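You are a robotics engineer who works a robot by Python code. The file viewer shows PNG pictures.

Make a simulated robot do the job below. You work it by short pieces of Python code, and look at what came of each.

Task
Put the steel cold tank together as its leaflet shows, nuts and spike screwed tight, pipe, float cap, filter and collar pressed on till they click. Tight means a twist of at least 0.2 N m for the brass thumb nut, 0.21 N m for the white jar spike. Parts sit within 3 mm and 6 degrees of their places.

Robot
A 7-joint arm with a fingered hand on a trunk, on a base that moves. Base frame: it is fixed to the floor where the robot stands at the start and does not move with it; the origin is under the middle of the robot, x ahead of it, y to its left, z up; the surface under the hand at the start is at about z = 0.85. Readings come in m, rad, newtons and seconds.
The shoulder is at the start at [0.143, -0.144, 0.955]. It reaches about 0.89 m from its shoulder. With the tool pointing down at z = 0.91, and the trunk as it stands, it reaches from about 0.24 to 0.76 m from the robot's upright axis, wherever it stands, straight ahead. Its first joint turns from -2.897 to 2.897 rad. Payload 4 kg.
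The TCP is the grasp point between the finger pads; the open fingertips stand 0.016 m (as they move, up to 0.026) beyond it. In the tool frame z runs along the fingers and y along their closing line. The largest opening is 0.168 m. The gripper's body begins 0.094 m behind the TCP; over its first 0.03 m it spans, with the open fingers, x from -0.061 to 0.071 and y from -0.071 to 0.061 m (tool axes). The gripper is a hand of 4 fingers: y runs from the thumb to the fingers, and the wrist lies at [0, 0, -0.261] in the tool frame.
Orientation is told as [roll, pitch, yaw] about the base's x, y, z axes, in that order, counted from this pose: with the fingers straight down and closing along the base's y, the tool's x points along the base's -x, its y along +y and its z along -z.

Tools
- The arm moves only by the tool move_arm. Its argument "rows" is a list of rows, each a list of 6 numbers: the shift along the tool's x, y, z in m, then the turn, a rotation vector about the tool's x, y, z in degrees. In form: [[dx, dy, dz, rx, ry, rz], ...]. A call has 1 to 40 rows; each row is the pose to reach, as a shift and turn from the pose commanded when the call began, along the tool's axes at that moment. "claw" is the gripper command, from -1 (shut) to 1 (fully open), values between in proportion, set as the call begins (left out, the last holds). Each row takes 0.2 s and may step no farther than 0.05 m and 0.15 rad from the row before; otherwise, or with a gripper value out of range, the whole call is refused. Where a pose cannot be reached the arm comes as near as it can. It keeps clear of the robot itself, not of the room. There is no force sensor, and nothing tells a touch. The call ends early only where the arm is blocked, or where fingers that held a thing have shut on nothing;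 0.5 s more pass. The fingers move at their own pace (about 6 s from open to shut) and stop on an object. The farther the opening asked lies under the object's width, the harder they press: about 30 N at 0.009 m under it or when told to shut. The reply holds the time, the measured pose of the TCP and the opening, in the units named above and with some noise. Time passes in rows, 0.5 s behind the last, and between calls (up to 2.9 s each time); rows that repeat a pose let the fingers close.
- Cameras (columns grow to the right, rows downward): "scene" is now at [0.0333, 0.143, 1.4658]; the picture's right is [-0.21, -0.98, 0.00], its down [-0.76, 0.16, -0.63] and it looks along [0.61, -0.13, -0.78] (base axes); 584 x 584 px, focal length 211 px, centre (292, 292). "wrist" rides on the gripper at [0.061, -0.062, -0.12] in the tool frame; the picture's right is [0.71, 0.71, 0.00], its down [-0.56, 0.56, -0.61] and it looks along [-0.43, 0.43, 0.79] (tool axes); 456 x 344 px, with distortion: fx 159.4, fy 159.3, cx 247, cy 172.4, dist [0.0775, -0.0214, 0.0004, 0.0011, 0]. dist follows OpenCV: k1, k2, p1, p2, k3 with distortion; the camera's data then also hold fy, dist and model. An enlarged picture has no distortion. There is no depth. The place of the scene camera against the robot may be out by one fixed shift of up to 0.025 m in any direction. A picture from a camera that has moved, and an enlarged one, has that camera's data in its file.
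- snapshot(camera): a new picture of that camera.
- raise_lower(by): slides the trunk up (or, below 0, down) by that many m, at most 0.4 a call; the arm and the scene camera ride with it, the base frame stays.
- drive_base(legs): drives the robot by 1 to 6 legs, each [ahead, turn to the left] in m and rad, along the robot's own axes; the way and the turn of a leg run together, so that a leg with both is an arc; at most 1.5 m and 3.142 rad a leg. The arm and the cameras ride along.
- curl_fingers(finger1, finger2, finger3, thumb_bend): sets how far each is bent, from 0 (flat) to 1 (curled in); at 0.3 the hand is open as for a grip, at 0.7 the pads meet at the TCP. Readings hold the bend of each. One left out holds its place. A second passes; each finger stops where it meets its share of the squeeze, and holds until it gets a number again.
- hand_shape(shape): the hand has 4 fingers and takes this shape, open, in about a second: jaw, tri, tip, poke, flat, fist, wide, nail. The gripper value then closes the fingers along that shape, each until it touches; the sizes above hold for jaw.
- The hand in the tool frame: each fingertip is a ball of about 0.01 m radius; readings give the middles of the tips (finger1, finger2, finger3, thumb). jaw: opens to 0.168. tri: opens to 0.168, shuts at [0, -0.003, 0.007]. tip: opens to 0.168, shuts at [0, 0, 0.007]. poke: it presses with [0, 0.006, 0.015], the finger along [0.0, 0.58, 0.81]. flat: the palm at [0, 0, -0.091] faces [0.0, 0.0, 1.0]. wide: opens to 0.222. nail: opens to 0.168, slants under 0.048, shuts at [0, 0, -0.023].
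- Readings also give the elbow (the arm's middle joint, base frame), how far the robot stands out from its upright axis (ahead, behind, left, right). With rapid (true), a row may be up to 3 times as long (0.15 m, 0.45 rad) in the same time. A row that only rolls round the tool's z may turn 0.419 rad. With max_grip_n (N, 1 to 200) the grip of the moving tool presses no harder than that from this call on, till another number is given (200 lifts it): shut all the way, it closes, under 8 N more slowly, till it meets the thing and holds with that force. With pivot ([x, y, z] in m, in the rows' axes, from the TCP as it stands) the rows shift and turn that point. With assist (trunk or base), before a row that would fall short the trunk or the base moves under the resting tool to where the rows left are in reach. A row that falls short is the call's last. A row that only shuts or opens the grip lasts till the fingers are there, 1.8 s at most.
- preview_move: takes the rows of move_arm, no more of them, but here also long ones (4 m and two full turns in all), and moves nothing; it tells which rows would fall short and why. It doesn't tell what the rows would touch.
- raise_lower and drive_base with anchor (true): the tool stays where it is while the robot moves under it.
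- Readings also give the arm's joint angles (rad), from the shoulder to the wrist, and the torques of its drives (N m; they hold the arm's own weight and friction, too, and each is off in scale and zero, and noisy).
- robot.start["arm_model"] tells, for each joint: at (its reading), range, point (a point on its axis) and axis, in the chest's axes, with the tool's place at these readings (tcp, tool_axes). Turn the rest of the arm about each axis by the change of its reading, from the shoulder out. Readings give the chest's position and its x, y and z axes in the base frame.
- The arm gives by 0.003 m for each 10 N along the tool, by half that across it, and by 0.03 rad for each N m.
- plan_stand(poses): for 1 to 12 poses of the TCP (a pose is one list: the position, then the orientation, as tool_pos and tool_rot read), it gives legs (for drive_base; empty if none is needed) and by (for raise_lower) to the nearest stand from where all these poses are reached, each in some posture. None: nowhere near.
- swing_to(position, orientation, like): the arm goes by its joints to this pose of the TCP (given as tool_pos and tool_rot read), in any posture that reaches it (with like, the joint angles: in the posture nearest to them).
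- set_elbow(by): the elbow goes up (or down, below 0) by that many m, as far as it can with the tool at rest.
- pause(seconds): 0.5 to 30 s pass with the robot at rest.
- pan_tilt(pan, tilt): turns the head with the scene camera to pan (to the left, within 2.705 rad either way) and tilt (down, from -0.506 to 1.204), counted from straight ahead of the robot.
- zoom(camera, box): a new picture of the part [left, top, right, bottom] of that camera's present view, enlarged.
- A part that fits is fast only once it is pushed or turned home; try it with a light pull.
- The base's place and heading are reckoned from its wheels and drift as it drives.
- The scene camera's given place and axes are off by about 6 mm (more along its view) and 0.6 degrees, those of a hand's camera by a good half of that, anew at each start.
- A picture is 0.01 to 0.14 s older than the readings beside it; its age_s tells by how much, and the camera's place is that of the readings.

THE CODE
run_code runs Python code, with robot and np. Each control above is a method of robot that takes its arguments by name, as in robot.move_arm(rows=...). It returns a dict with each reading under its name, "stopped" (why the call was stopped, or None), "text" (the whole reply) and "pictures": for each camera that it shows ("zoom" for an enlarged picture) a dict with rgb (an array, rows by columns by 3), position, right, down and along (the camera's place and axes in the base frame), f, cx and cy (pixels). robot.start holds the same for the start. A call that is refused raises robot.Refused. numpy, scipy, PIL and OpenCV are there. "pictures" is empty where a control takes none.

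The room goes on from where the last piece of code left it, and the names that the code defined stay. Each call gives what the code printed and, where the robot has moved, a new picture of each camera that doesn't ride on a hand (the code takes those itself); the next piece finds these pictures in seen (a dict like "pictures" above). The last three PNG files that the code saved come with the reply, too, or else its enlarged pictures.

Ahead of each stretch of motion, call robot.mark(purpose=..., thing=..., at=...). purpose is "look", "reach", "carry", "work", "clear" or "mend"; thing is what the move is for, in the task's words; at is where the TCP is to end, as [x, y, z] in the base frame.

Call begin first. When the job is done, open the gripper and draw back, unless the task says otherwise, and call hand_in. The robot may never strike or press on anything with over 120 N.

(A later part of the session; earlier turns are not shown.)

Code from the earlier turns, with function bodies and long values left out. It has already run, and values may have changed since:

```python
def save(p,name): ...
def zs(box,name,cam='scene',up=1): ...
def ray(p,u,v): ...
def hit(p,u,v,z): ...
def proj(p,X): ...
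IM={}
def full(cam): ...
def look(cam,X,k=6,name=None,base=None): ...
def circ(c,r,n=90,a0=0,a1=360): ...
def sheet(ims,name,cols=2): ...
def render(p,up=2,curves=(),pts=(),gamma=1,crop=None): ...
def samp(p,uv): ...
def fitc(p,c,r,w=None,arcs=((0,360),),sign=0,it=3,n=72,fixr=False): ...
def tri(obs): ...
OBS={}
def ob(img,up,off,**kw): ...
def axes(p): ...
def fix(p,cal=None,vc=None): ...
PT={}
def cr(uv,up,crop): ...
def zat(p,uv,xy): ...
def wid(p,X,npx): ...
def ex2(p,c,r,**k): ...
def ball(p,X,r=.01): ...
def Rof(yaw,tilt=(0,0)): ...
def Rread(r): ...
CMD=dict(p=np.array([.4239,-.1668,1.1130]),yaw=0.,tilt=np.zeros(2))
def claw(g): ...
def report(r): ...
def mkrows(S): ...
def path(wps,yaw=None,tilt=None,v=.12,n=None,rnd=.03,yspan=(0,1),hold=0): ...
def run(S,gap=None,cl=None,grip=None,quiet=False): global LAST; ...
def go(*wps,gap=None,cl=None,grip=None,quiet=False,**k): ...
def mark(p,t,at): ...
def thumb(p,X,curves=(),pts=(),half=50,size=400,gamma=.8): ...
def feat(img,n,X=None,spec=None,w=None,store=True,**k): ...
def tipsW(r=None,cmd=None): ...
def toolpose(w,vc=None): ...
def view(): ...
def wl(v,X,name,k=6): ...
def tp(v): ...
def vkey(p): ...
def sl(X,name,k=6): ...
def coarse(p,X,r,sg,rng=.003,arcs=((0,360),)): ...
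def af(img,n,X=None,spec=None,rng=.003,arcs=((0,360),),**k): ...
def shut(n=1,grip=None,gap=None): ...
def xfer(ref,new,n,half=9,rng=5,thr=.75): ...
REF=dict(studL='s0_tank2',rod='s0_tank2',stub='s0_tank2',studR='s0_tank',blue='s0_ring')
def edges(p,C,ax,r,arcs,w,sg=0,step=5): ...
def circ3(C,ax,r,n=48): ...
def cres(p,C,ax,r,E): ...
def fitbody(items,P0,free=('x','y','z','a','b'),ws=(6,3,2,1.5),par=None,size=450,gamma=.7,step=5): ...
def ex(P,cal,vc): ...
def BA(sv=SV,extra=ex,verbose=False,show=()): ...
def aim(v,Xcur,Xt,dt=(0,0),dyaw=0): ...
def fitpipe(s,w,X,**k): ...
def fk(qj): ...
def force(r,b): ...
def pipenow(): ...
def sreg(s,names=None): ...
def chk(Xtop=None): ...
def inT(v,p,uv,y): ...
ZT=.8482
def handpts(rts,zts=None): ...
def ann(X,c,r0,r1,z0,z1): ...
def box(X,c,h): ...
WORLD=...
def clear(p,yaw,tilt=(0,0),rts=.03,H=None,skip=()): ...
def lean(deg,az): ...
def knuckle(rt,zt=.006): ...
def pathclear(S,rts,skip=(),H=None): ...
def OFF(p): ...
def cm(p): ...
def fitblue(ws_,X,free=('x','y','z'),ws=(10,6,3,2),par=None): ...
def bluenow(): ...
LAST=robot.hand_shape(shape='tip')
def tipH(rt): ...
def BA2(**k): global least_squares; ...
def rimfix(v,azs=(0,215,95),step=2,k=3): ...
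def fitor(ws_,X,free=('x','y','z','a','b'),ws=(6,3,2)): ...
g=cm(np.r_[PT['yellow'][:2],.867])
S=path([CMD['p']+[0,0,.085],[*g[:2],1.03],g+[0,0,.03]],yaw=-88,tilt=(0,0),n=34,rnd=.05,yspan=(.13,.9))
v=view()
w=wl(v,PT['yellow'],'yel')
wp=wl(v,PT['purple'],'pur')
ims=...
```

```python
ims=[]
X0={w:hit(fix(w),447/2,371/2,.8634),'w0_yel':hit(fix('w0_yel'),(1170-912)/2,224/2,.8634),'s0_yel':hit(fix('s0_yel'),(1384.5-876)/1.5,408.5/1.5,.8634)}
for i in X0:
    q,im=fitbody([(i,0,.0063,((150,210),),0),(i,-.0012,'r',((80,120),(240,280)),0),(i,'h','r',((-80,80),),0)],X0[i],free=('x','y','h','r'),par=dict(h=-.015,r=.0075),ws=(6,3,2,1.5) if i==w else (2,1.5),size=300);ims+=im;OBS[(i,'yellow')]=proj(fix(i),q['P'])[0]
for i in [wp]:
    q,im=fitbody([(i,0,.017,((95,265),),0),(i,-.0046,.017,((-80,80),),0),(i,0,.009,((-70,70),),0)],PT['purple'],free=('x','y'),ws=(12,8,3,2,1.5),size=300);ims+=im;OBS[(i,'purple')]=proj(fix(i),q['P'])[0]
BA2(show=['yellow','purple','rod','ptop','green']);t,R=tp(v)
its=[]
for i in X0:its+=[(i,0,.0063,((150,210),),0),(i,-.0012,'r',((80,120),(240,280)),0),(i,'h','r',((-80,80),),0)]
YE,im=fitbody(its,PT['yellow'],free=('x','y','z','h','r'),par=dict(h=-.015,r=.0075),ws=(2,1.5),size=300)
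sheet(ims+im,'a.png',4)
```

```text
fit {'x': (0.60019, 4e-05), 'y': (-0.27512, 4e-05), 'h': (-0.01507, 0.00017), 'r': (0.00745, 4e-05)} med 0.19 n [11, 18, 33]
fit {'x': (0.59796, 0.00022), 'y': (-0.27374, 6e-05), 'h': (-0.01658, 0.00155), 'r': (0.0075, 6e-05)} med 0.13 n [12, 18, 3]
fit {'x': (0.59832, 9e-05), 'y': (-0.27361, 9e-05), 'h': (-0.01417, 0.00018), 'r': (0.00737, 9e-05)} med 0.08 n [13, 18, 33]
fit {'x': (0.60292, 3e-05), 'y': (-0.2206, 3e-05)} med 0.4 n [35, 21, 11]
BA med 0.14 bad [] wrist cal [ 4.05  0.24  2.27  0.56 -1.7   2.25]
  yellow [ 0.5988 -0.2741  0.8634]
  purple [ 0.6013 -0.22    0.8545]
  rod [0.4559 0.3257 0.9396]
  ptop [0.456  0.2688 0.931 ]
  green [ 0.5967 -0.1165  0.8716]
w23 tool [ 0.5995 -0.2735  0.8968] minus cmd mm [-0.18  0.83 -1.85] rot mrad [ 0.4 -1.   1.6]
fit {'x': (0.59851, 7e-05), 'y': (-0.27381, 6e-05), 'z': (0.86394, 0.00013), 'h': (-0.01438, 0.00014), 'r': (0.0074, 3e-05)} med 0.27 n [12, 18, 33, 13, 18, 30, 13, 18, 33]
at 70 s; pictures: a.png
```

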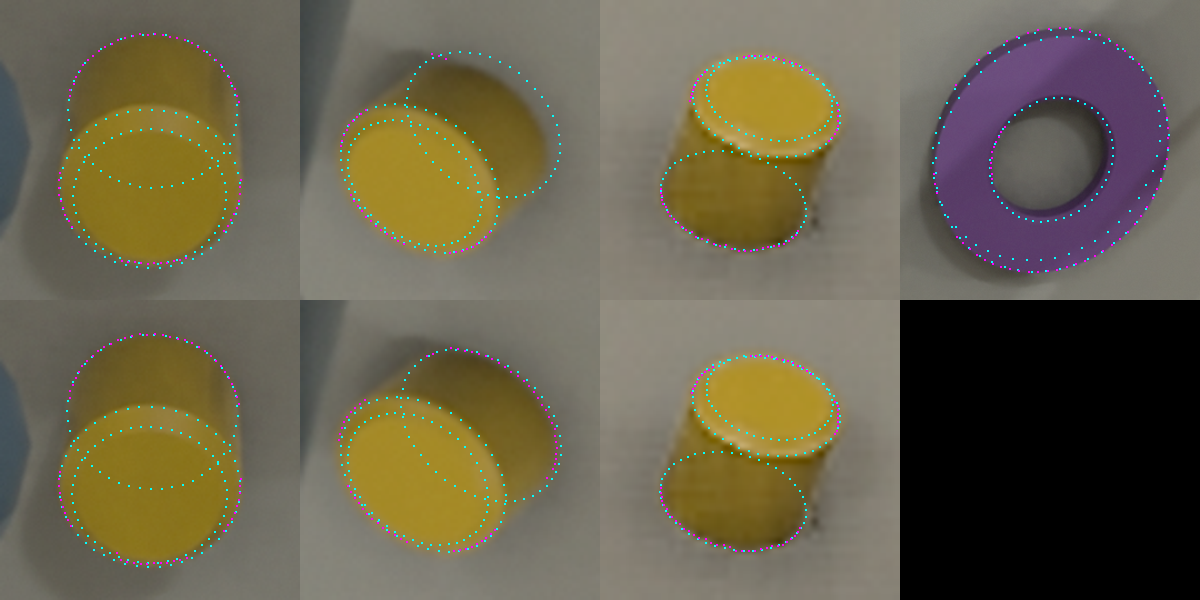

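```python
YP=dict(h=-.0147,r=.00743)
def fitye(ws_,X,free=('x','y','z'),ws=(10,6,3,2),held=False):
    its=[]
    for i in ws_:its+=[(i,0,.0063,((150,210),),0),(i,-.0012,'r',((85,120),(240,280)),0),(i,'h','r',((-80,10 if held else 80),),0)]
    return fitbody(its,X,free=free,ws=ws,par=YP,step=3)
g=aim(v,t,np.r_[PT['yellow'][:2],.8672]);g[2]-=.0004;print(g);B0=LAST
go(g+[0,0,.015],g,n=5,gap=.026);force(LAST,B0)
v=view();t,R=tp(v);w=wl(v,PT['yellow'],'yel')
q,ims=fitye([w],t+[0,0,-.0038]);print(q['P']-t);q,ims=fitye([w],t+[0,0,-.0038],free=('x','y'));print(q['P']-t)
sheet(ims+[render(IM[w],1.3,gamma=.8)],'a.png')
```

```text
[ 0.599  -0.2749  0.8687]
stopped: None | t 71.6 pos [0.5994, -0.2742, 0.867] rot [0.0, -0.002, -1.535] err mm [ 0.4  0.7 -1.7] gap 0.0273
  tips [[0.1234, -0.0003, -0.0128], [-0.0001, 0.0221, 0.0057], [-0.1243, 0.0008, -0.0128], [-0.0003, -0.0215, 0.0057]] bend [0.05, 0.64, 0.05, 0.63]
  q [0.904, -0.585, 0.642, 1.386, 0.0, 1.112, -0.354] tau [0.29, -0.17, -18.25, -5.62, -0.21, 0.04, 0.09] chest [0.0002, -0.0001, 1.0357]
  force by the hand N [0.1 0.1 0.5] twist 0.02
w24 tool [ 0.6006 -0.2748  0.8686] minus cmd mm [ 1.58  0.15 -0.04] rot mrad [-1.5 -0.3  1.2]
fit {'x': (0.60065, 0.00011), 'y': (-0.27486, 0.00011), 'z': (0.86433, 0.00027)} med 0.31 n [21, 26, 54]
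[ 0.     -0.0001 -0.0043]
fit {'x': (0.60046, 2e-05), 'y': (-0.27466, 2e-05)} med 0.32 n [20, 26, 54]
[-0.0002  0.0001 -0.0038]
at 72 s; pictures: scene, a.png
```

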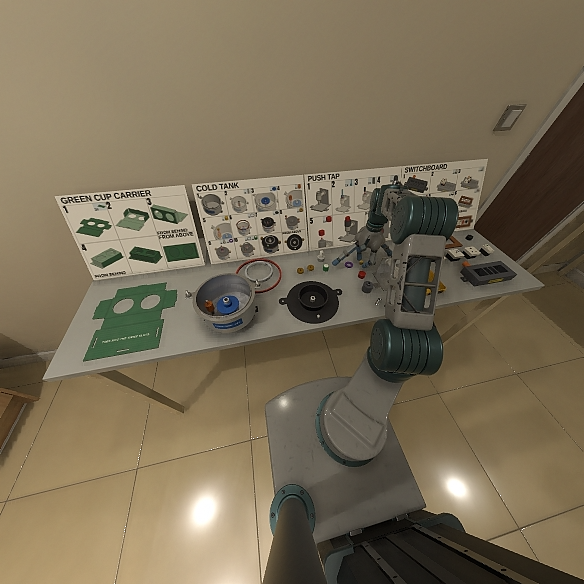

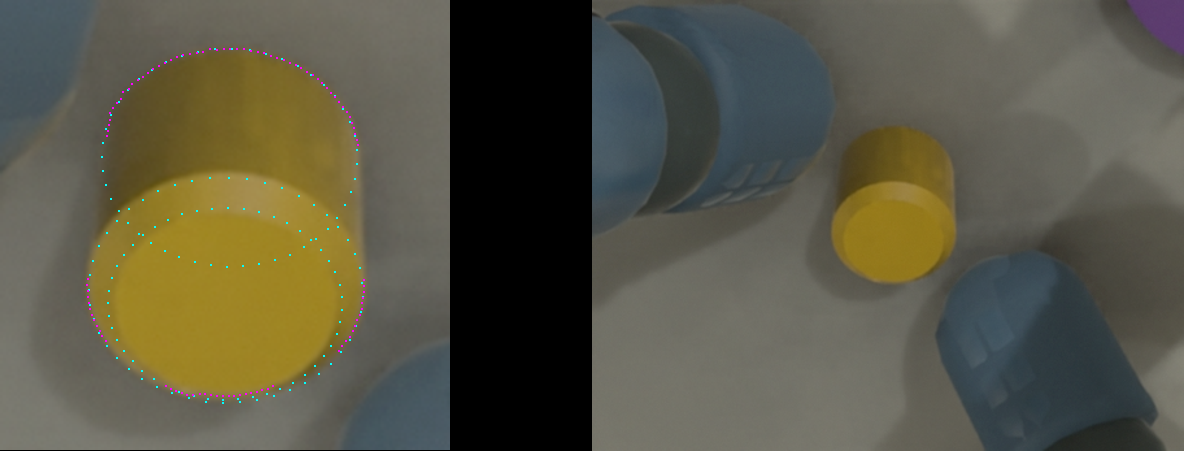

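```python
def yeits(ws_,held=True):
    its=[]
    for i in ws_:its+=[(i,0,'rf',((-60,20),(150,210)) if i[0]=='w' else ((150,210),),0),(i,-.0015,'r',((85,120),(240,290)),0),(i,'h','r',((-80,5 if held else 80),),0)]
    return its
q,ims=fitbody(yeits([w],False),t+[0,0,-.004],free=('x','y','h','r','rf'),par=dict(h=-.0147,r=.00743,rf=.006),ws=(4,3,2),step=3);YP={k:q[k] for k in ('h','r','rf')}
def fitye(ws_,X,free=('x','y','z','a','b'),ws=(8,5,3,2)): return fitbody(yeits(ws_),X,free=free,ws=ws,par=YP,step=3)
run(path([CMD['p']-[0,0,.001]],n=2,hold=3),cl=-1,grip=8);force(LAST,B0)
v=view();t,R=tp(v);w=wl(v,PT['yellow'],'yel')
q,im2=fitye([w],t+[0,0,-.0035]);print(R.T@(q['P']-t))
sheet(ims+im2+[render(IM[w],1.3,gamma=.8)],'a.png',3)
```

```text
fit {'x': (0.60055, 2e-05), 'y': (-0.27476, 2e-05), 'h': (-0.01457, 6e-05), 'r': (0.0075, 2e-05), 'rf': (0.00603, 2e-05)} med 0.18 n [48, 29, 54]
stopped: None | t 74.0 pos [0.5995, -0.2742, 0.8672] rot [0.0, -0.002, -1.535] err mm [ 0.5  0.7 -0.5] gap 0.0119
  tips [[0.1061, 0.0001, 0.0006], [0.0004, 0.0139, 0.0063], [-0.102, 0.0002, 0.0038], [-0.0003, -0.0149, 0.0053]] bend [0.2, 0.68, 0.23, 0.67]
  q [0.902, -0.585, 0.642, 1.386, 0.0, 1.112, -0.354] tau [0.74, -0.35, -18.37, -5.39, -0.19, 0.09, 0.07] chest [0.0001, -0.0001, 1.0357]
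  force by the hand N [-0.2  0.   0.4] twist 0.0
w25 tool [ 0.6007 -0.2748  0.8688] minus cmd mm [1.65 0.14 1.1 ] rot mrad [-1.6 -0.9  1.2]
fit {'x': (0.59973, 0.00012), 'y': (-0.27451, 0.00012), 'z': (0.86508, 0.00026), 'a': (-0.01854, 0.00406), 'b': (-0.00135, 0.00245)} med 0.17 n [48, 22, 29]
[ 0.0003 -0.0009  0.0037]
at 74 s; pictures: scene, a.png
```

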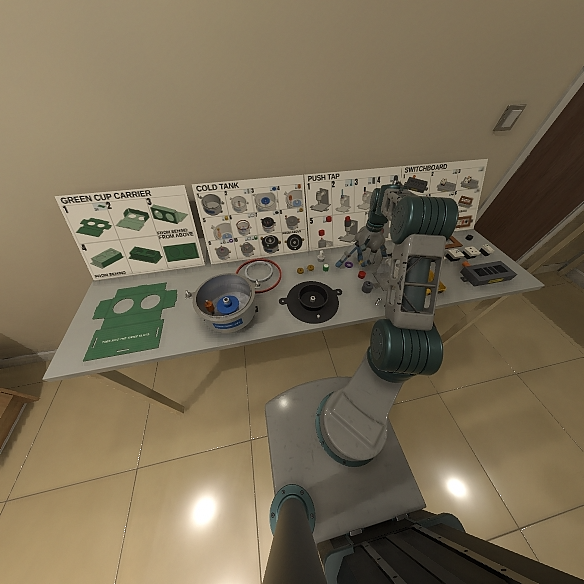

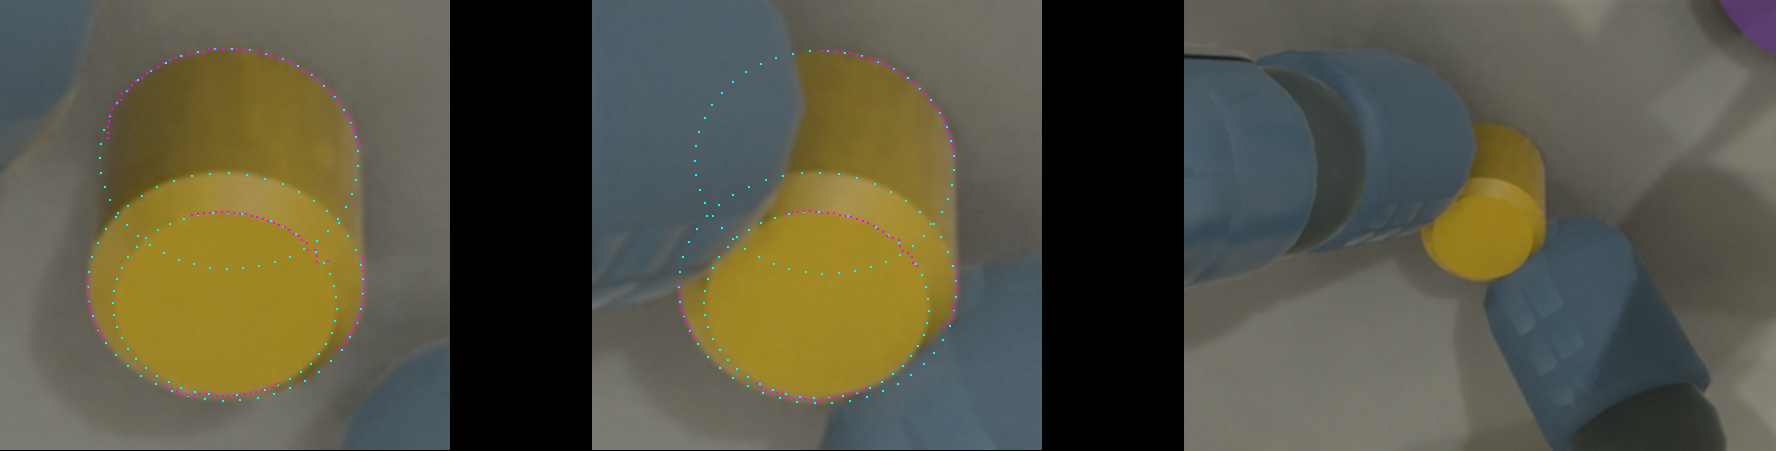

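```python
TC=PT['ptop'][:2]+[.0001,0];inh=R.T@(q['P']-t)
g=PT['rod']+[.0012,.0005,.0183+.016+.001]
S=path([CMD['p']+[0,0,.165],[*g[:2],1.03],g],yaw=-90,n=28,rnd=.05,yspan=(.3,.8))
print(pathclear(S,[.102,.015,.102,.015]),robot.preview_move(rows=mkrows(S))['text'])
mark('carry','yellow float cap',PT['rod']+[0,0,.01])
run(S)
v=view();tp(v);render(fix(v),3,pts=proj(fix(v),[PT[n] for n in ['rod','ptop','studL','studR']])).save('a.png')
w=wl(v,CMD['p']-[0,0,.02],'yel');s=sl(CMD['p']-[0,.03,.03],'hand')
sheet([render(IM[w],2,gamma=.8),thumb(fix(s),CMD['p']-[0,0,.02],half=80,size=690)],'b.png')
```

```text
((0.0135, 'wall', 'd1'), 27) every row is in reach
fingertips at the last pose, as now bent (base frame): [[0.457, 0.433, 0.973], [0.471, 0.327, 0.968], [0.457, 0.225, 0.971], [0.442, 0.327, 0.968]]
stopped: None | t 80.0 pos [0.4564, 0.3282, 0.9755] rot [-0.004, 0.0, -1.571] err mm [-0.7  2.   0.6] gap 0.0119
  tips [[0.1001, 0.0002, 0.0045], [0.0004, 0.0139, 0.0063], [-0.0979, -0.0004, 0.0052], [-0.0003, -0.0149, 0.0053]] bend [0.24, 0.68, 0.27, 0.67]
  q [-0.007, -0.946, 0.307, 1.522, -0.01, 1.312, 0.962] tau [0.55, -0.36, -14.85, -5.74, -0.26, 0.07, 0.1] chest [0.0002, 0.0002, 1.0356]
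w26 tool [0.4577 0.3267 0.974 ] minus cmd mm [ 0.57  0.46 -0.84] rot mrad [-0.   2.9  1.6]
at 80 s; pictures: scene, a.png, b.png
```

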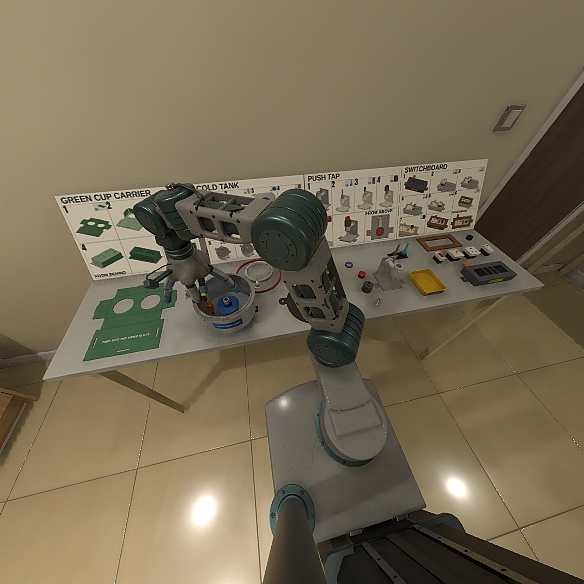

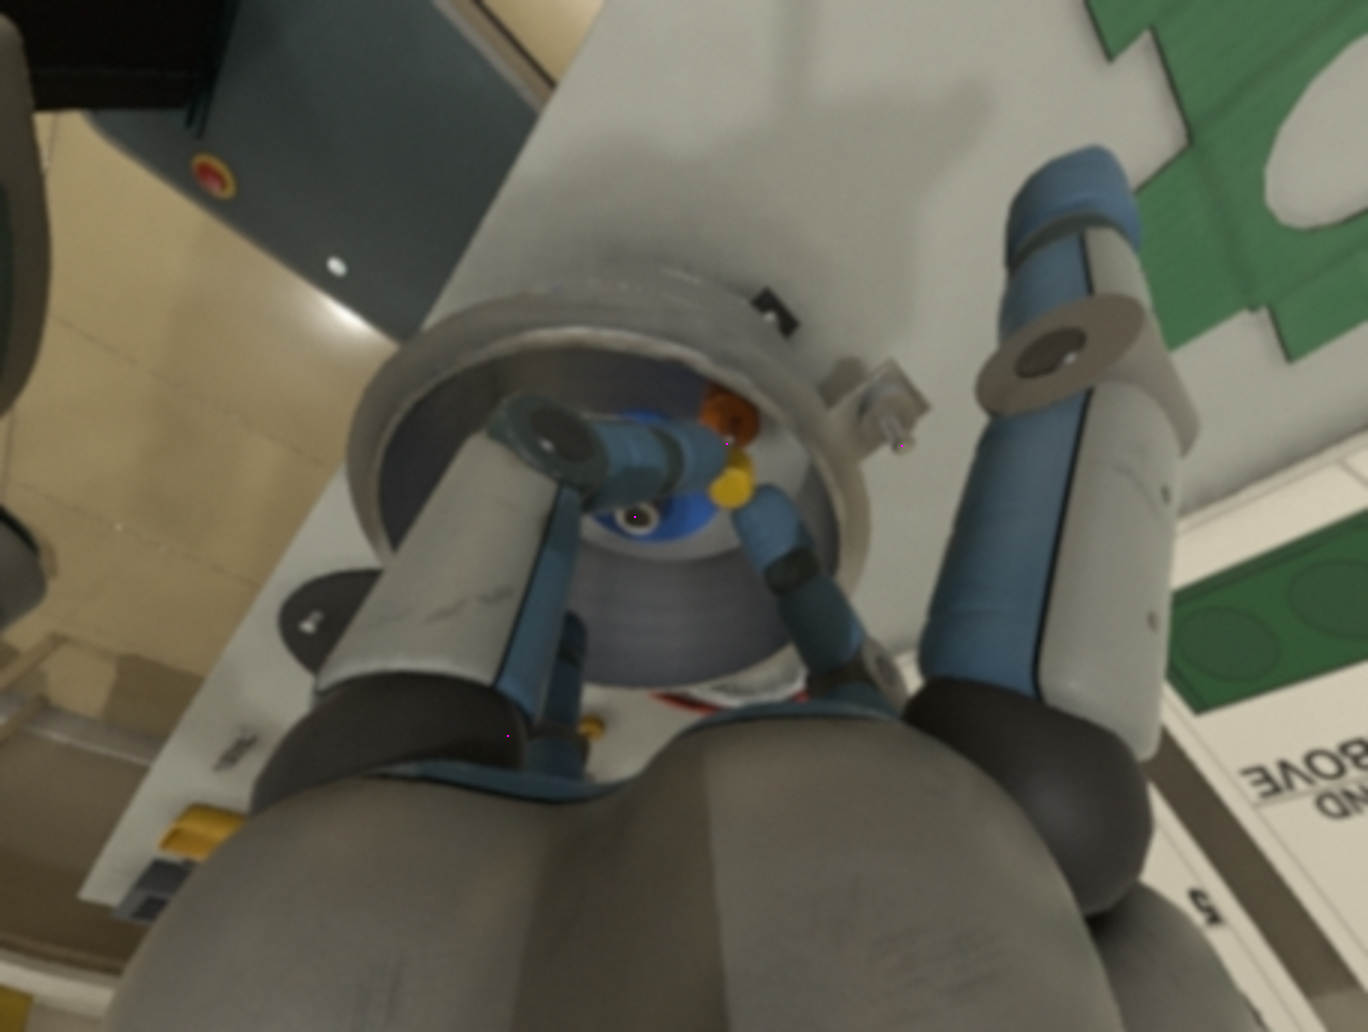

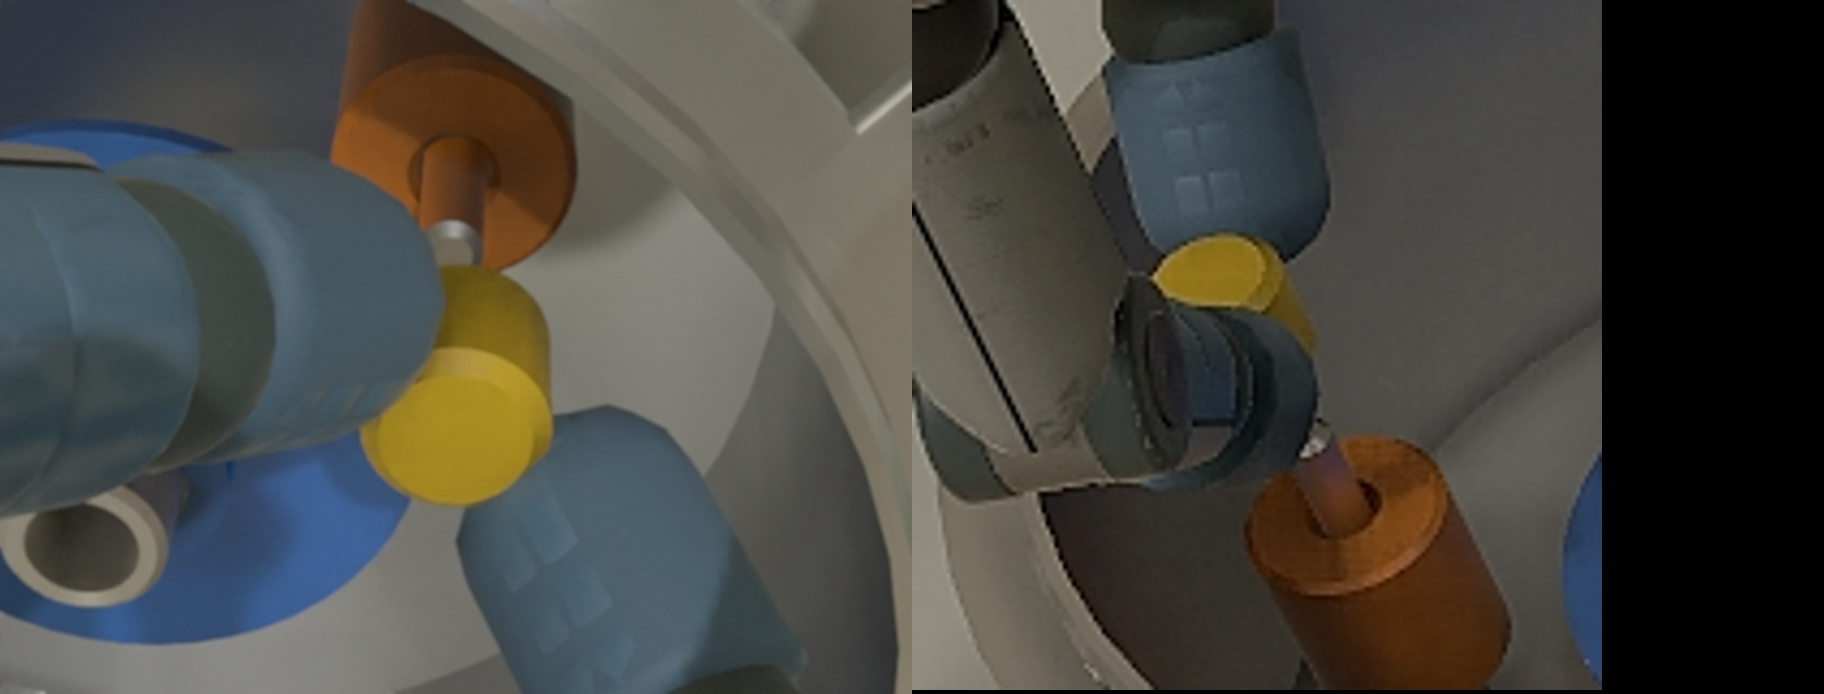

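```python
ims=[af(w,'ptop'),af(wl(v,PT['studL'],'studL'),'studL',rng=.002),af(s,'ptop')]
xfer(REF['studR'],s,'studR');sreg(s);sreg(v)
ims.append(af(w,'rod',spec=(.00207,0),rng=.0007,fixr=True,arcs=((20,200),)))
BA2(show=['rod','ptop','studL']);t,R=tp(v)
its=yeits([w])+[(s,0,'rf',((40,230),),0),(s,-.0015,'r',((90,140),),0)]
q,im2=fitbody(its,t+R@inh,par=YP,ws=(6,3,2,1.5),step=3,size=300);foot=q['P']+YP['h']*q['ax'];print(R.T@(q['P']-t),foot-PT['rod'])
sheet(ims+im2,'a.png',3)
```

```text
coarse [0.5 0.1] w26_yel ptop shift mm [-0.03 -0.04] r 6.07 e 0.09
  coarse [0.9 0.2] w26_studL studL shift mm [-0.09 -0.06] r 2.02 e 0.14
  coarse [-0.  -0.5] s26_hand ptop shift mm [-0.05  0.51] r 6.09 e 0.1
xfer studR [0.48 0.5 ] 0.85
  coarse [ 0.2 -0.2] w26_yel rod shift mm [-0.02 -0.11] r 2.07 e 0.18
BA med 0.15 bad [] wrist cal [ 3.96  0.15  2.3   0.23 -1.71  2.44]
  rod [0.4561 0.3257 0.9397]
  ptop [0.4561 0.2688 0.9309]
  studL [0.476  0.3746 0.9777]
w26 tool [0.4573 0.3267 0.9739] minus cmd mm [ 0.2   0.43 -0.99] rot mrad [-0.1  3.   1.8]
fit {'x': (0.45635, 4e-05), 'y': (0.32691, 3e-05), 'z': (0.96993, 7e-05), 'a': (-0.01148, 0.00452), 'b': (0.00114, 0.00214)} med 0.12 n [43, 23, 28, 64, 11]
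[ 0.0002 -0.0009  0.0039] [0.0005 0.0012 0.0157]
at 80 s; pictures: a.png
```

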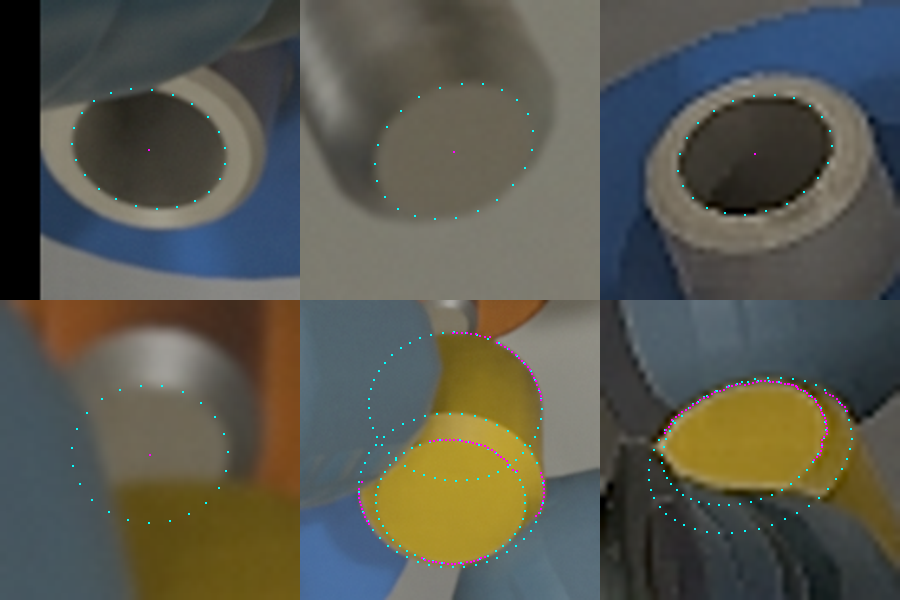

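```python
TC=PT['ptop'][:2]+[.0001,0];inh=R.T@(q['P']-t)
g=aim(v,foot,PT['rod']-[0,0,.005]);B0=LAST
go(g+[0,0,.012],g,n=6,rnd=.004);force(LAST,B0)
def capnow():
    v=view();w=wl(v,CMD['p']-[0,0,.01],'yel');s=sl(CMD['p']-[0,.03,.03],'hand')
    ims=[af(wl(v,PT[n],n),n,rng=.0025) for n in ['ptop','studL']]+[af(s,'ptop')];xfer(REF['studR'],s,'studR');sreg(s);sreg(v);t,R=tp(v)
    its=yeits([w])+[(s,0,'rf',((40,230),),0),(s,-.0015,'r',((90,140),),0)]
    try:
        q,im2=fitbody(its,t+R@inh,par=YP,ws=(8,5,3,2,1.5),step=3,size=300);foot=q['P']+YP['h']*q['ax'];print('in hand',R.T@(q['P']-t),'foot-rod',foot-PT['rod'])
    except Exception as e:print(e);q=None;im2=[]
    sheet(ims+im2,'a.png',5);sheet([render(IM[w],1.6,gamma=.8),thumb(fix(s),CMD['p']-[0,0,.02],half=80,size=555)],'b.png');return v,q
v,q=capnow()
```

```text
stopped: None | t 81.6 pos [0.4574, 0.3251, 0.9525] rot [-0.002, 0.002, -1.569] err mm [ 0.8  0.1 -1.7] gap 0.0119
  tips [[0.1001, 0.0002, 0.0045], [0.0004, 0.0139, 0.0063], [-0.0979, -0.0004, 0.0052], [-0.0003, -0.0149, 0.0053]] bend [0.24, 0.68, 0.27, 0.67]
  q [0.007, -0.962, 0.323, 1.573, -0.01, 1.246, 0.962] tau [0.96, -0.32, -14.41, -5.45, -0.2, 0.01, 0.06] chest [0.0001, 0.0001, 1.0356]
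  force by the hand N [ 0.4 -0.  -1.2] twist -0.04
  coarse [0.4 0.9] w27_ptop ptop shift mm [-0.07 -0.01] r 6.04 e 0.05
  coarse [-0.2  0. ] w27_studL studL shift mm [0.07 0.04] r 1.98 e 0.15
  coarse [-0.   0.5] s27_hand ptop shift mm [ 0.1 -0.5] r 6.11 e 0.1
xfer studR [0.4  0.59] 0.88
w27 tool [0.4571 0.3255 0.9532] minus cmd mm [ 0.48  0.51 -0.98] rot mrad [0.8 1.1 1.5]
fit {'x': (0.45607, 4e-05), 'y': (0.32586, 3e-05), 'z': (0.94943, 7e-05), 'a': (-0.01667, 0.0043), 'b': (-0.00413, 0.00209)} med 0.14 n [43, 20, 29, 64, 13]
in hand [ 0.0003 -0.001   0.0038] foot-rod [ 0.0003  0.0003 -0.0048]
at 82 s; pictures: scene, a.png, b.png
```

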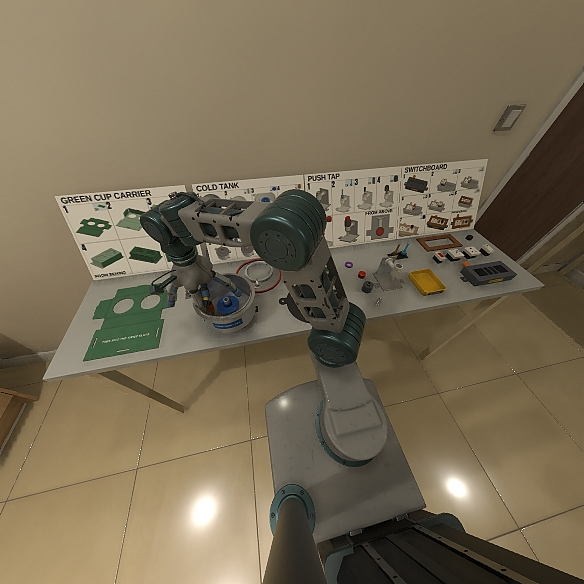

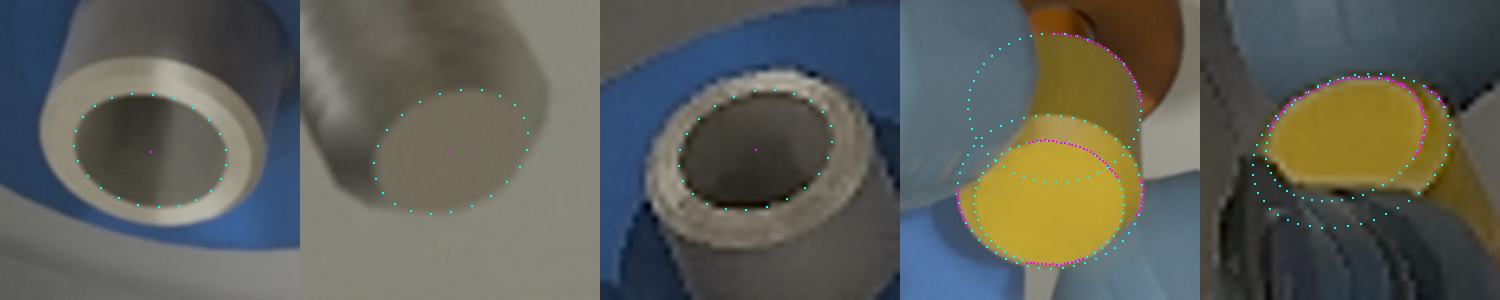

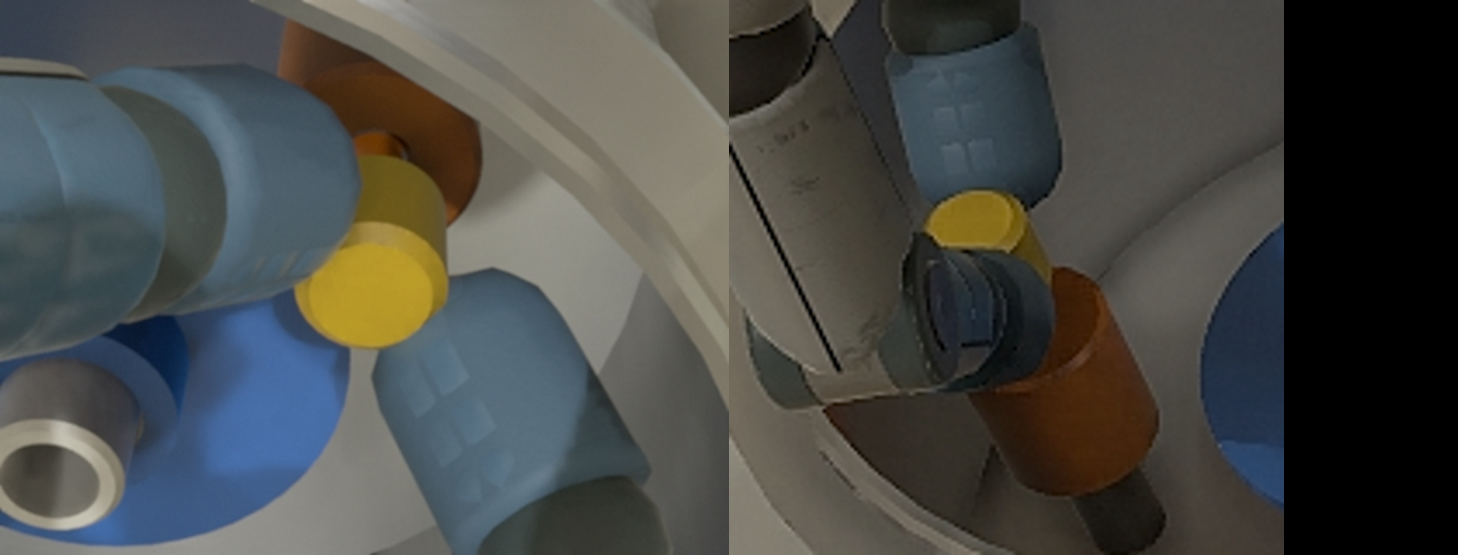

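```python
B0=LAST;g=CMD['p']-[.0002,.0002,.009];mark('work','yellow float cap',g)
go(g,n=6,cl=-1,grip=18);force(LAST,B0);v,q=capnow()
```

```text
stopped: None | t 83.3 pos [0.4568, 0.3256, 0.9466] rot [-0.001, 0.003, -1.573] err mm [0.4 0.8 1.4] gap 0.0136
  tips [[0.098, -0.0003, 0.0052], [0.0004, 0.0139, 0.0063], [-0.097, -0.0001, 0.0043], [0.0005, -0.0137, 0.005]] bend [0.27, 0.68, 0.27, 0.67]
  q [0.012, -0.967, 0.326, 1.59, -0.009, 1.222, 0.963] tau [0.29, -0.46, -11.26, -3.95, -0.36, -0.1, 0.11] chest [-0.0002, -0.0003, 1.0357]
  force by the hand N [-0.4  0.9 -6.9] twist 0.05
  coarse [0.7 0.4] w28_ptop ptop shift mm [0.   0.03] r 6.08 e 0.08
  coarse [1.1 0.2] w28_studL studL shift mm [-0.06  0.  ] r 2.0 e 0.12
  coarse [-0.   0.5] s28_hand ptop shift mm [ 0.14 -0.16] r 6.09 e 0.08
xfer studR [-0.44  0.37] 0.87
w28 tool [0.4567 0.3247 0.9472] minus cmd mm [ 0.28 -0.07  1.97] rot mrad [3.1 1.8 0.7]
fit {'x': (0.45593, 5e-05), 'y': (0.32571, 3e-05), 'z': (0.94528, 7e-05), 'a': (-0.01631, 0.00407), 'b': (0.00069, 0.00216)} med 0.15 n [44, 23, 29, 63, 14]
in hand [ 0.001  -0.0008  0.0019] foot-rod [ 0.0001  0.     -0.009 ]
at 83 s; pictures: scene, a.png, b.png
```

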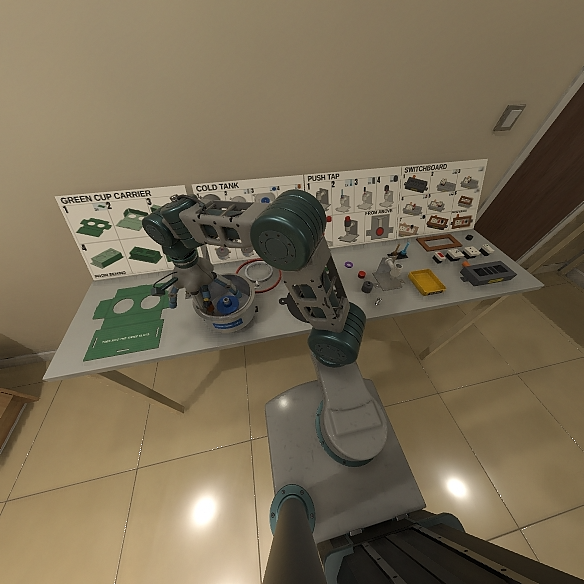

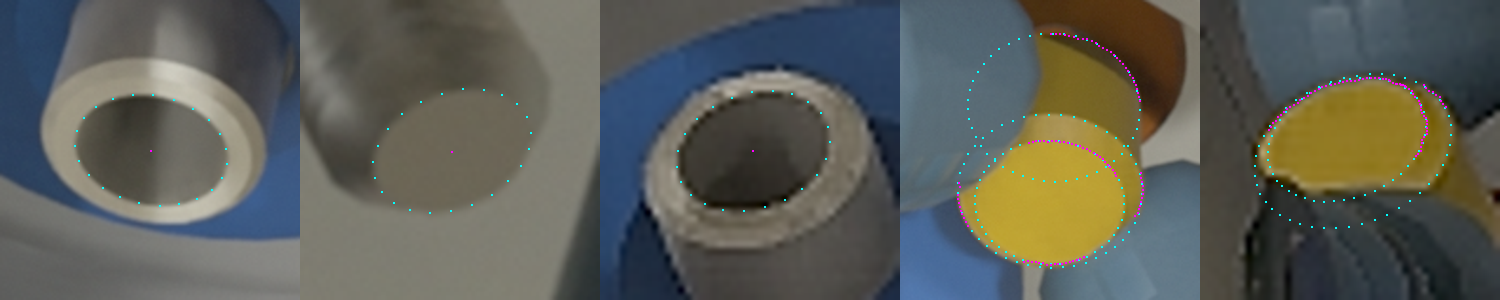

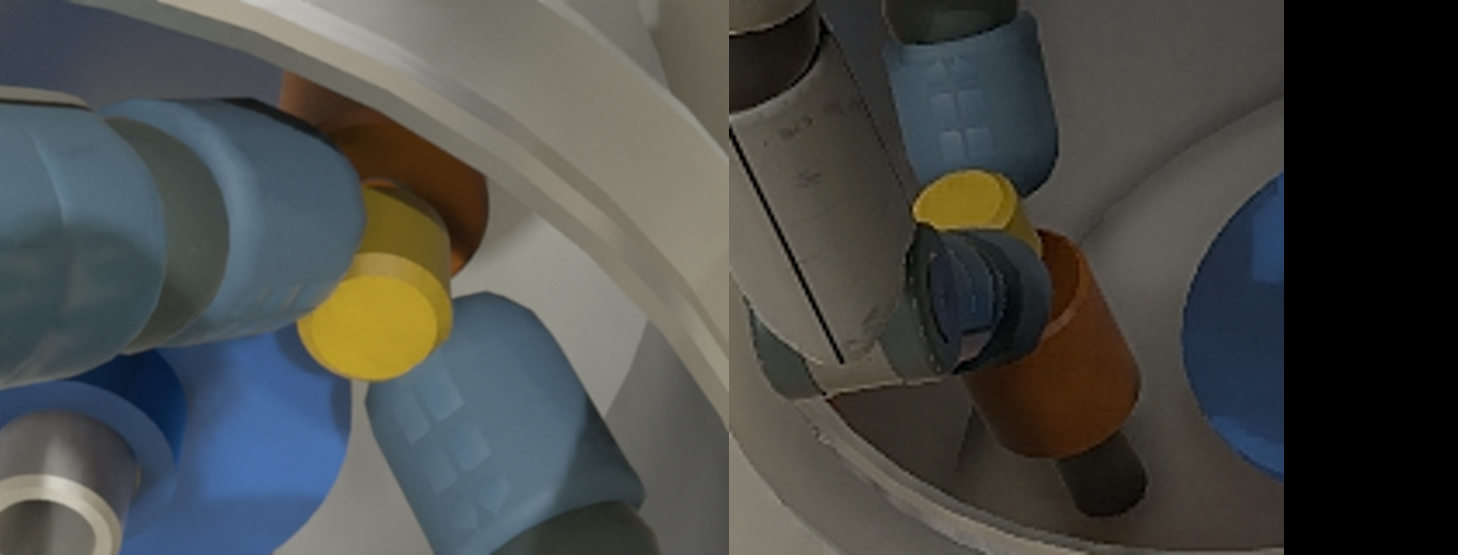

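```python
t,R=toolpose(v);inh=R.T@(q['P']-t)
g=np.r_[CMD['p'][:2],.9505];mark('work','yellow float cap',g)
go(g,n=3);force(LAST,B0);v,q=capnow()
```

```text
stopped: None | t 84.3 pos [0.4561, 0.3249, 0.9486] rot [-0.003, 0.001, -1.571] err mm [-0.3  0.1 -1.9] gap 0.0127
  tips [[0.097, -0.0008, 0.0058], [0.0004, 0.0139, 0.0063], [-0.0961, -0.0008, 0.0048], [-0.0006, -0.0142, 0.0057]] bend [0.27, 0.68, 0.28, 0.67]
  q [0.009, -0.963, 0.325, 1.585, -0.01, 1.232, 0.962] tau [-0.02, -0.17, -15.16, -5.92, -0.18, 0.16, 0.05] chest [0.0002, 0.0001, 1.0356]
  force by the hand N [-0.4 -0.3  2.1] twist -0.01
  coarse [ 0.2 -0.2] w29_ptop ptop shift mm [ 0.09 -0.06] r 6.08 e 0.07
  coarse [ 0.4 -0.3] w29_studL studL shift mm [ 0.02 -0.  ] r 2.0 e 0.12
  coarse [ 0.5 -0. ] s29_hand ptop shift mm [-0.37 -0.05] r 6.1 e 0.1
xfer studR [0.63 0.42] 0.88
w29 tool [0.457  0.3246 0.9488] minus cmd mm [ 0.54 -0.18 -1.73] rot mrad [-0.4  3.9  0.6]
fit {'x': (0.45607, 4e-05), 'y': (0.32572, 3e-05), 'z': (0.94539, 7e-05), 'a': (-0.00509, 0.00439), 'b': (-0.00145, 0.00203)} med 0.14 n [44, 22, 29, 64, 11]
in hand [ 0.0011 -0.0009  0.0034] foot-rod [ 0.0001  0.0001 -0.0089]
at 84 s; pictures: scene, a.png, b.png
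```

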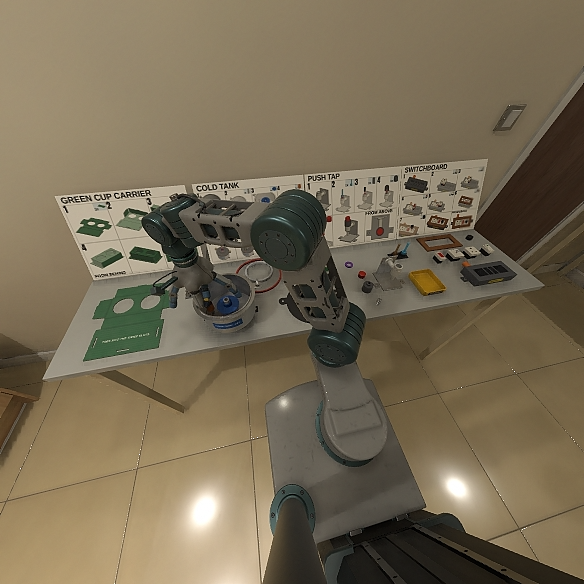

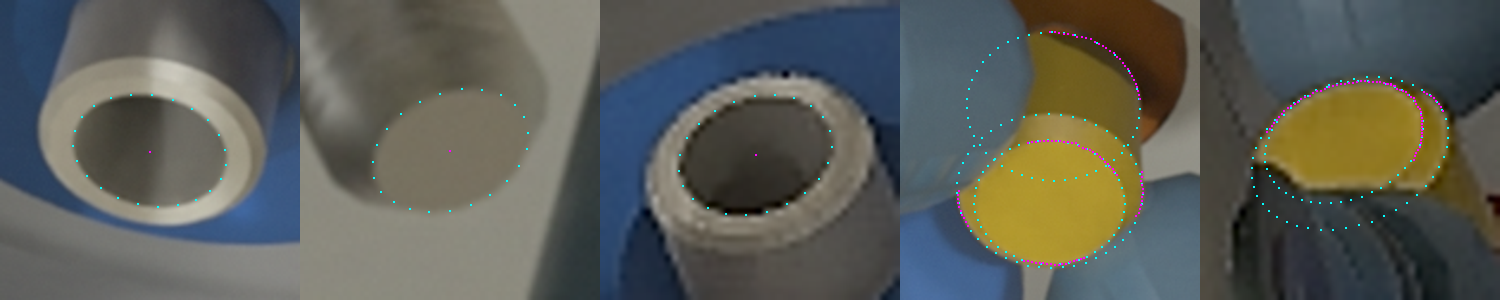

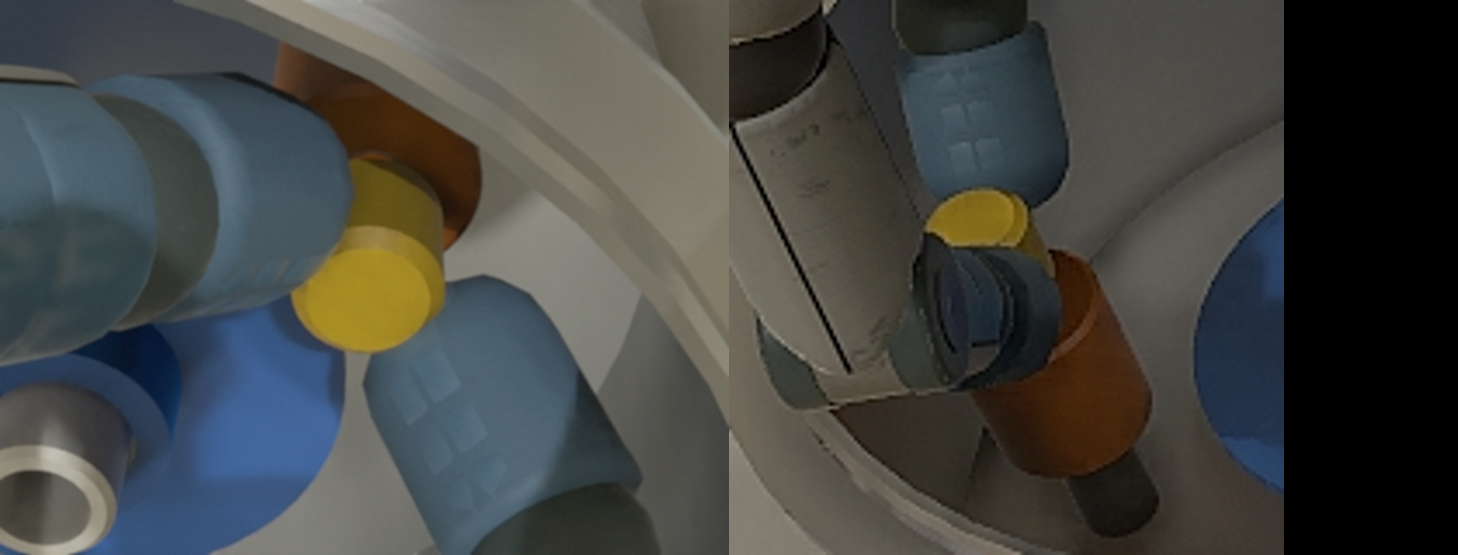

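```python
t,R=toolpose(v);inh=R.T@(q['P']-t)+[0,0,.0007]
g=CMD['p']+[0,.0008,.002];mark('work','yellow float cap',g)
go(g,n=2);force(LAST,B0);v,q=capnow()
```

```text
stopped: None | t 85.4 pos [0.4561, 0.3265, 0.953] rot [-0.001, 0.001, -1.571] err mm [-0.3  0.9  0.5] gap 0.0126
  tips [[0.0974, 0.0008, 0.0046], [0.0004, 0.0126, 0.0065], [-0.0968, 0.0001, 0.0053], [0.0003, -0.0149, 0.0065]] bend [0.27, 0.68, 0.27, 0.67]
  q [0.007, -0.96, 0.323, 1.58, -0.009, 1.239, 0.962] tau [-0.31, -0.3, -14.91, -5.94, -0.28, 0.0, 0.08] chest [-0.0, -0.0001, 1.0357]
  force by the hand N [-0.5  0.5  1.4] twist 0.02
  coarse [1.1 1.5] w30_ptop ptop shift mm [-0.07 -0.01] r 6.04 e 0.06
  coarse [0.9 0.7] w30_studL studL shift mm [-0.06 -0.06] r 1.99 e 0.13
  coarse [-0.   0.5] s30_hand ptop shift mm [ 0.03 -0.31] r 6.09 e 0.07
xfer studR [-0.01  0.77] 0.88
w30 tool [0.4569 0.3252 0.9518] minus cmd mm [ 0.43 -0.42 -0.68] rot mrad [1.6 1.6 1.5]
fit {'x': (0.4557, 4e-05), 'y': (0.32645, 3e-05), 'z': (0.94856, 7e-05), 'a': (-0.0255, 0.00407), 'b': (0.03133, 0.00196)} med 0.14 n [42, 20, 29, 64, 11]
in hand [ 0.0013 -0.0011  0.0033] foot-rod [ 0.      0.0003 -0.0057]
at 85 s; pictures: scene, a.png, b.png
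```

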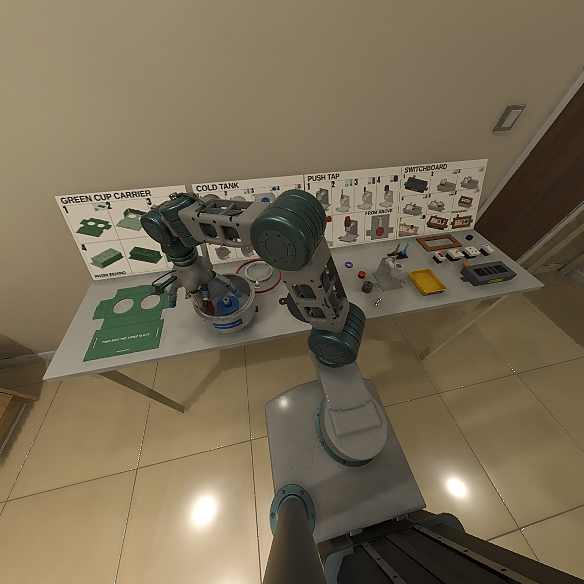

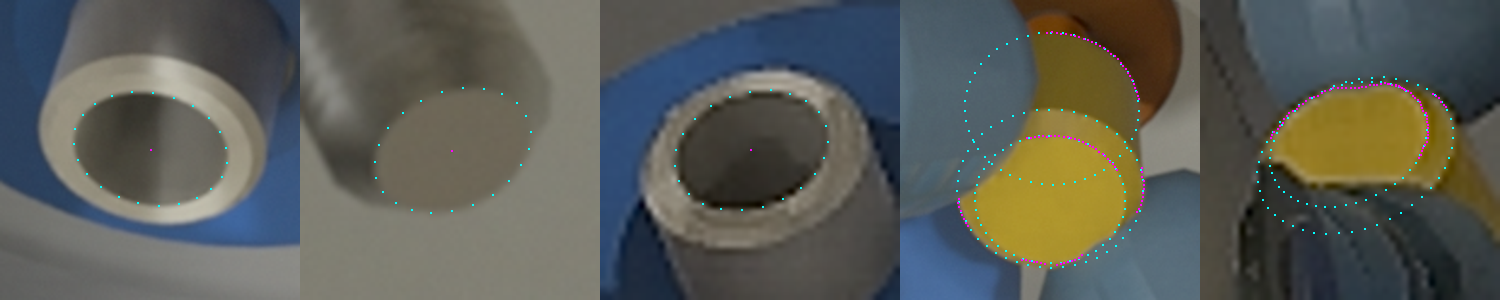

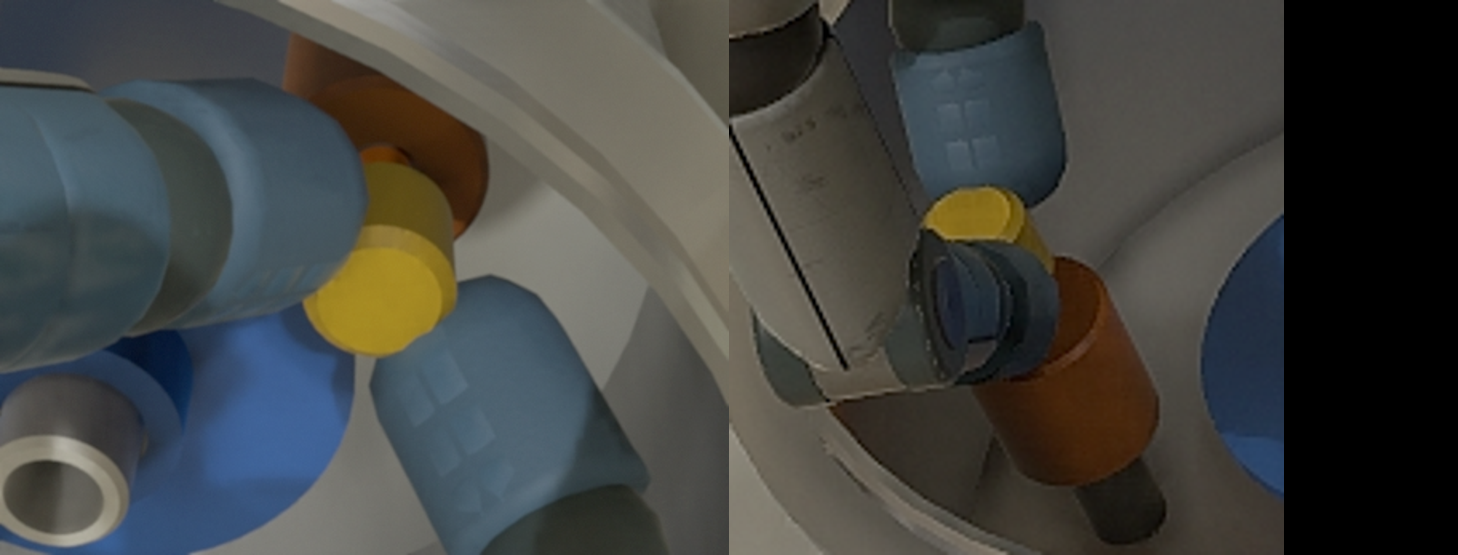

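```python
t,R=toolpose(v);inh=R.T@(q['P']-t)
g=CMD['p']+[0,-.0003,.016];mark('mend','yellow float cap',g)
go(g,n=4,grip=12,cl=-1);force(LAST,B0);v,q=capnow()
```

```text
stopped: None | t 86.8 pos [0.4554, 0.3271, 0.9678] rot [-0.001, 0.001, -1.571] err mm [-1.   1.8 -0.7] gap 0.0111
  tips [[0.0981, -0.0002, 0.0039], [0.0, 0.0142, 0.0054], [-0.0979, -0.0005, 0.0041], [0.0003, -0.0154, 0.0083]] bend [0.26, 0.68, 0.26, 0.67]
  q [-0.005, -0.946, 0.304, 1.55, -0.012, 1.288, 0.962] tau [0.51, -0.25, -14.08, -5.8, -0.13, 0.14, 0.08] chest [0.0002, 0.0001, 1.0356]
  force by the hand N [-0.1 -0.4  0.5] twist 0.02
  coarse [1.9 0.2] w31_ptop ptop shift mm [-0.08 -0.08] r 6.1 e 0.05
  coarse [1.8 0.4] w31_studL studL shift mm [ 0.03 -0.01] r 2.01 e 0.16
  coarse [-0.  -0.5] s31_hand ptop shift mm [0.11 0.44] r 6.09 e 0.08
xfer studR [0.5  0.43] 0.86
w31 tool [0.4562 0.3252 0.9677] minus cmd mm [-0.2  -0.1  -0.82] rot mrad [0.9 1.5 1.5]
fit {'x': (0.45488, 4e-05), 'y': (0.32639, 3e-05), 'z': (0.96371, 7e-05), 'a': (-0.03924, 0.00447), 'b': (0.00538, 0.0024)} med 0.13 n [42, 22, 27, 64, 10]
in hand [ 0.0012 -0.0013  0.004 ] foot-rod [-0.0006  0.0006  0.0094]
at 87 s; pictures: scene, a.png, b.png
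```

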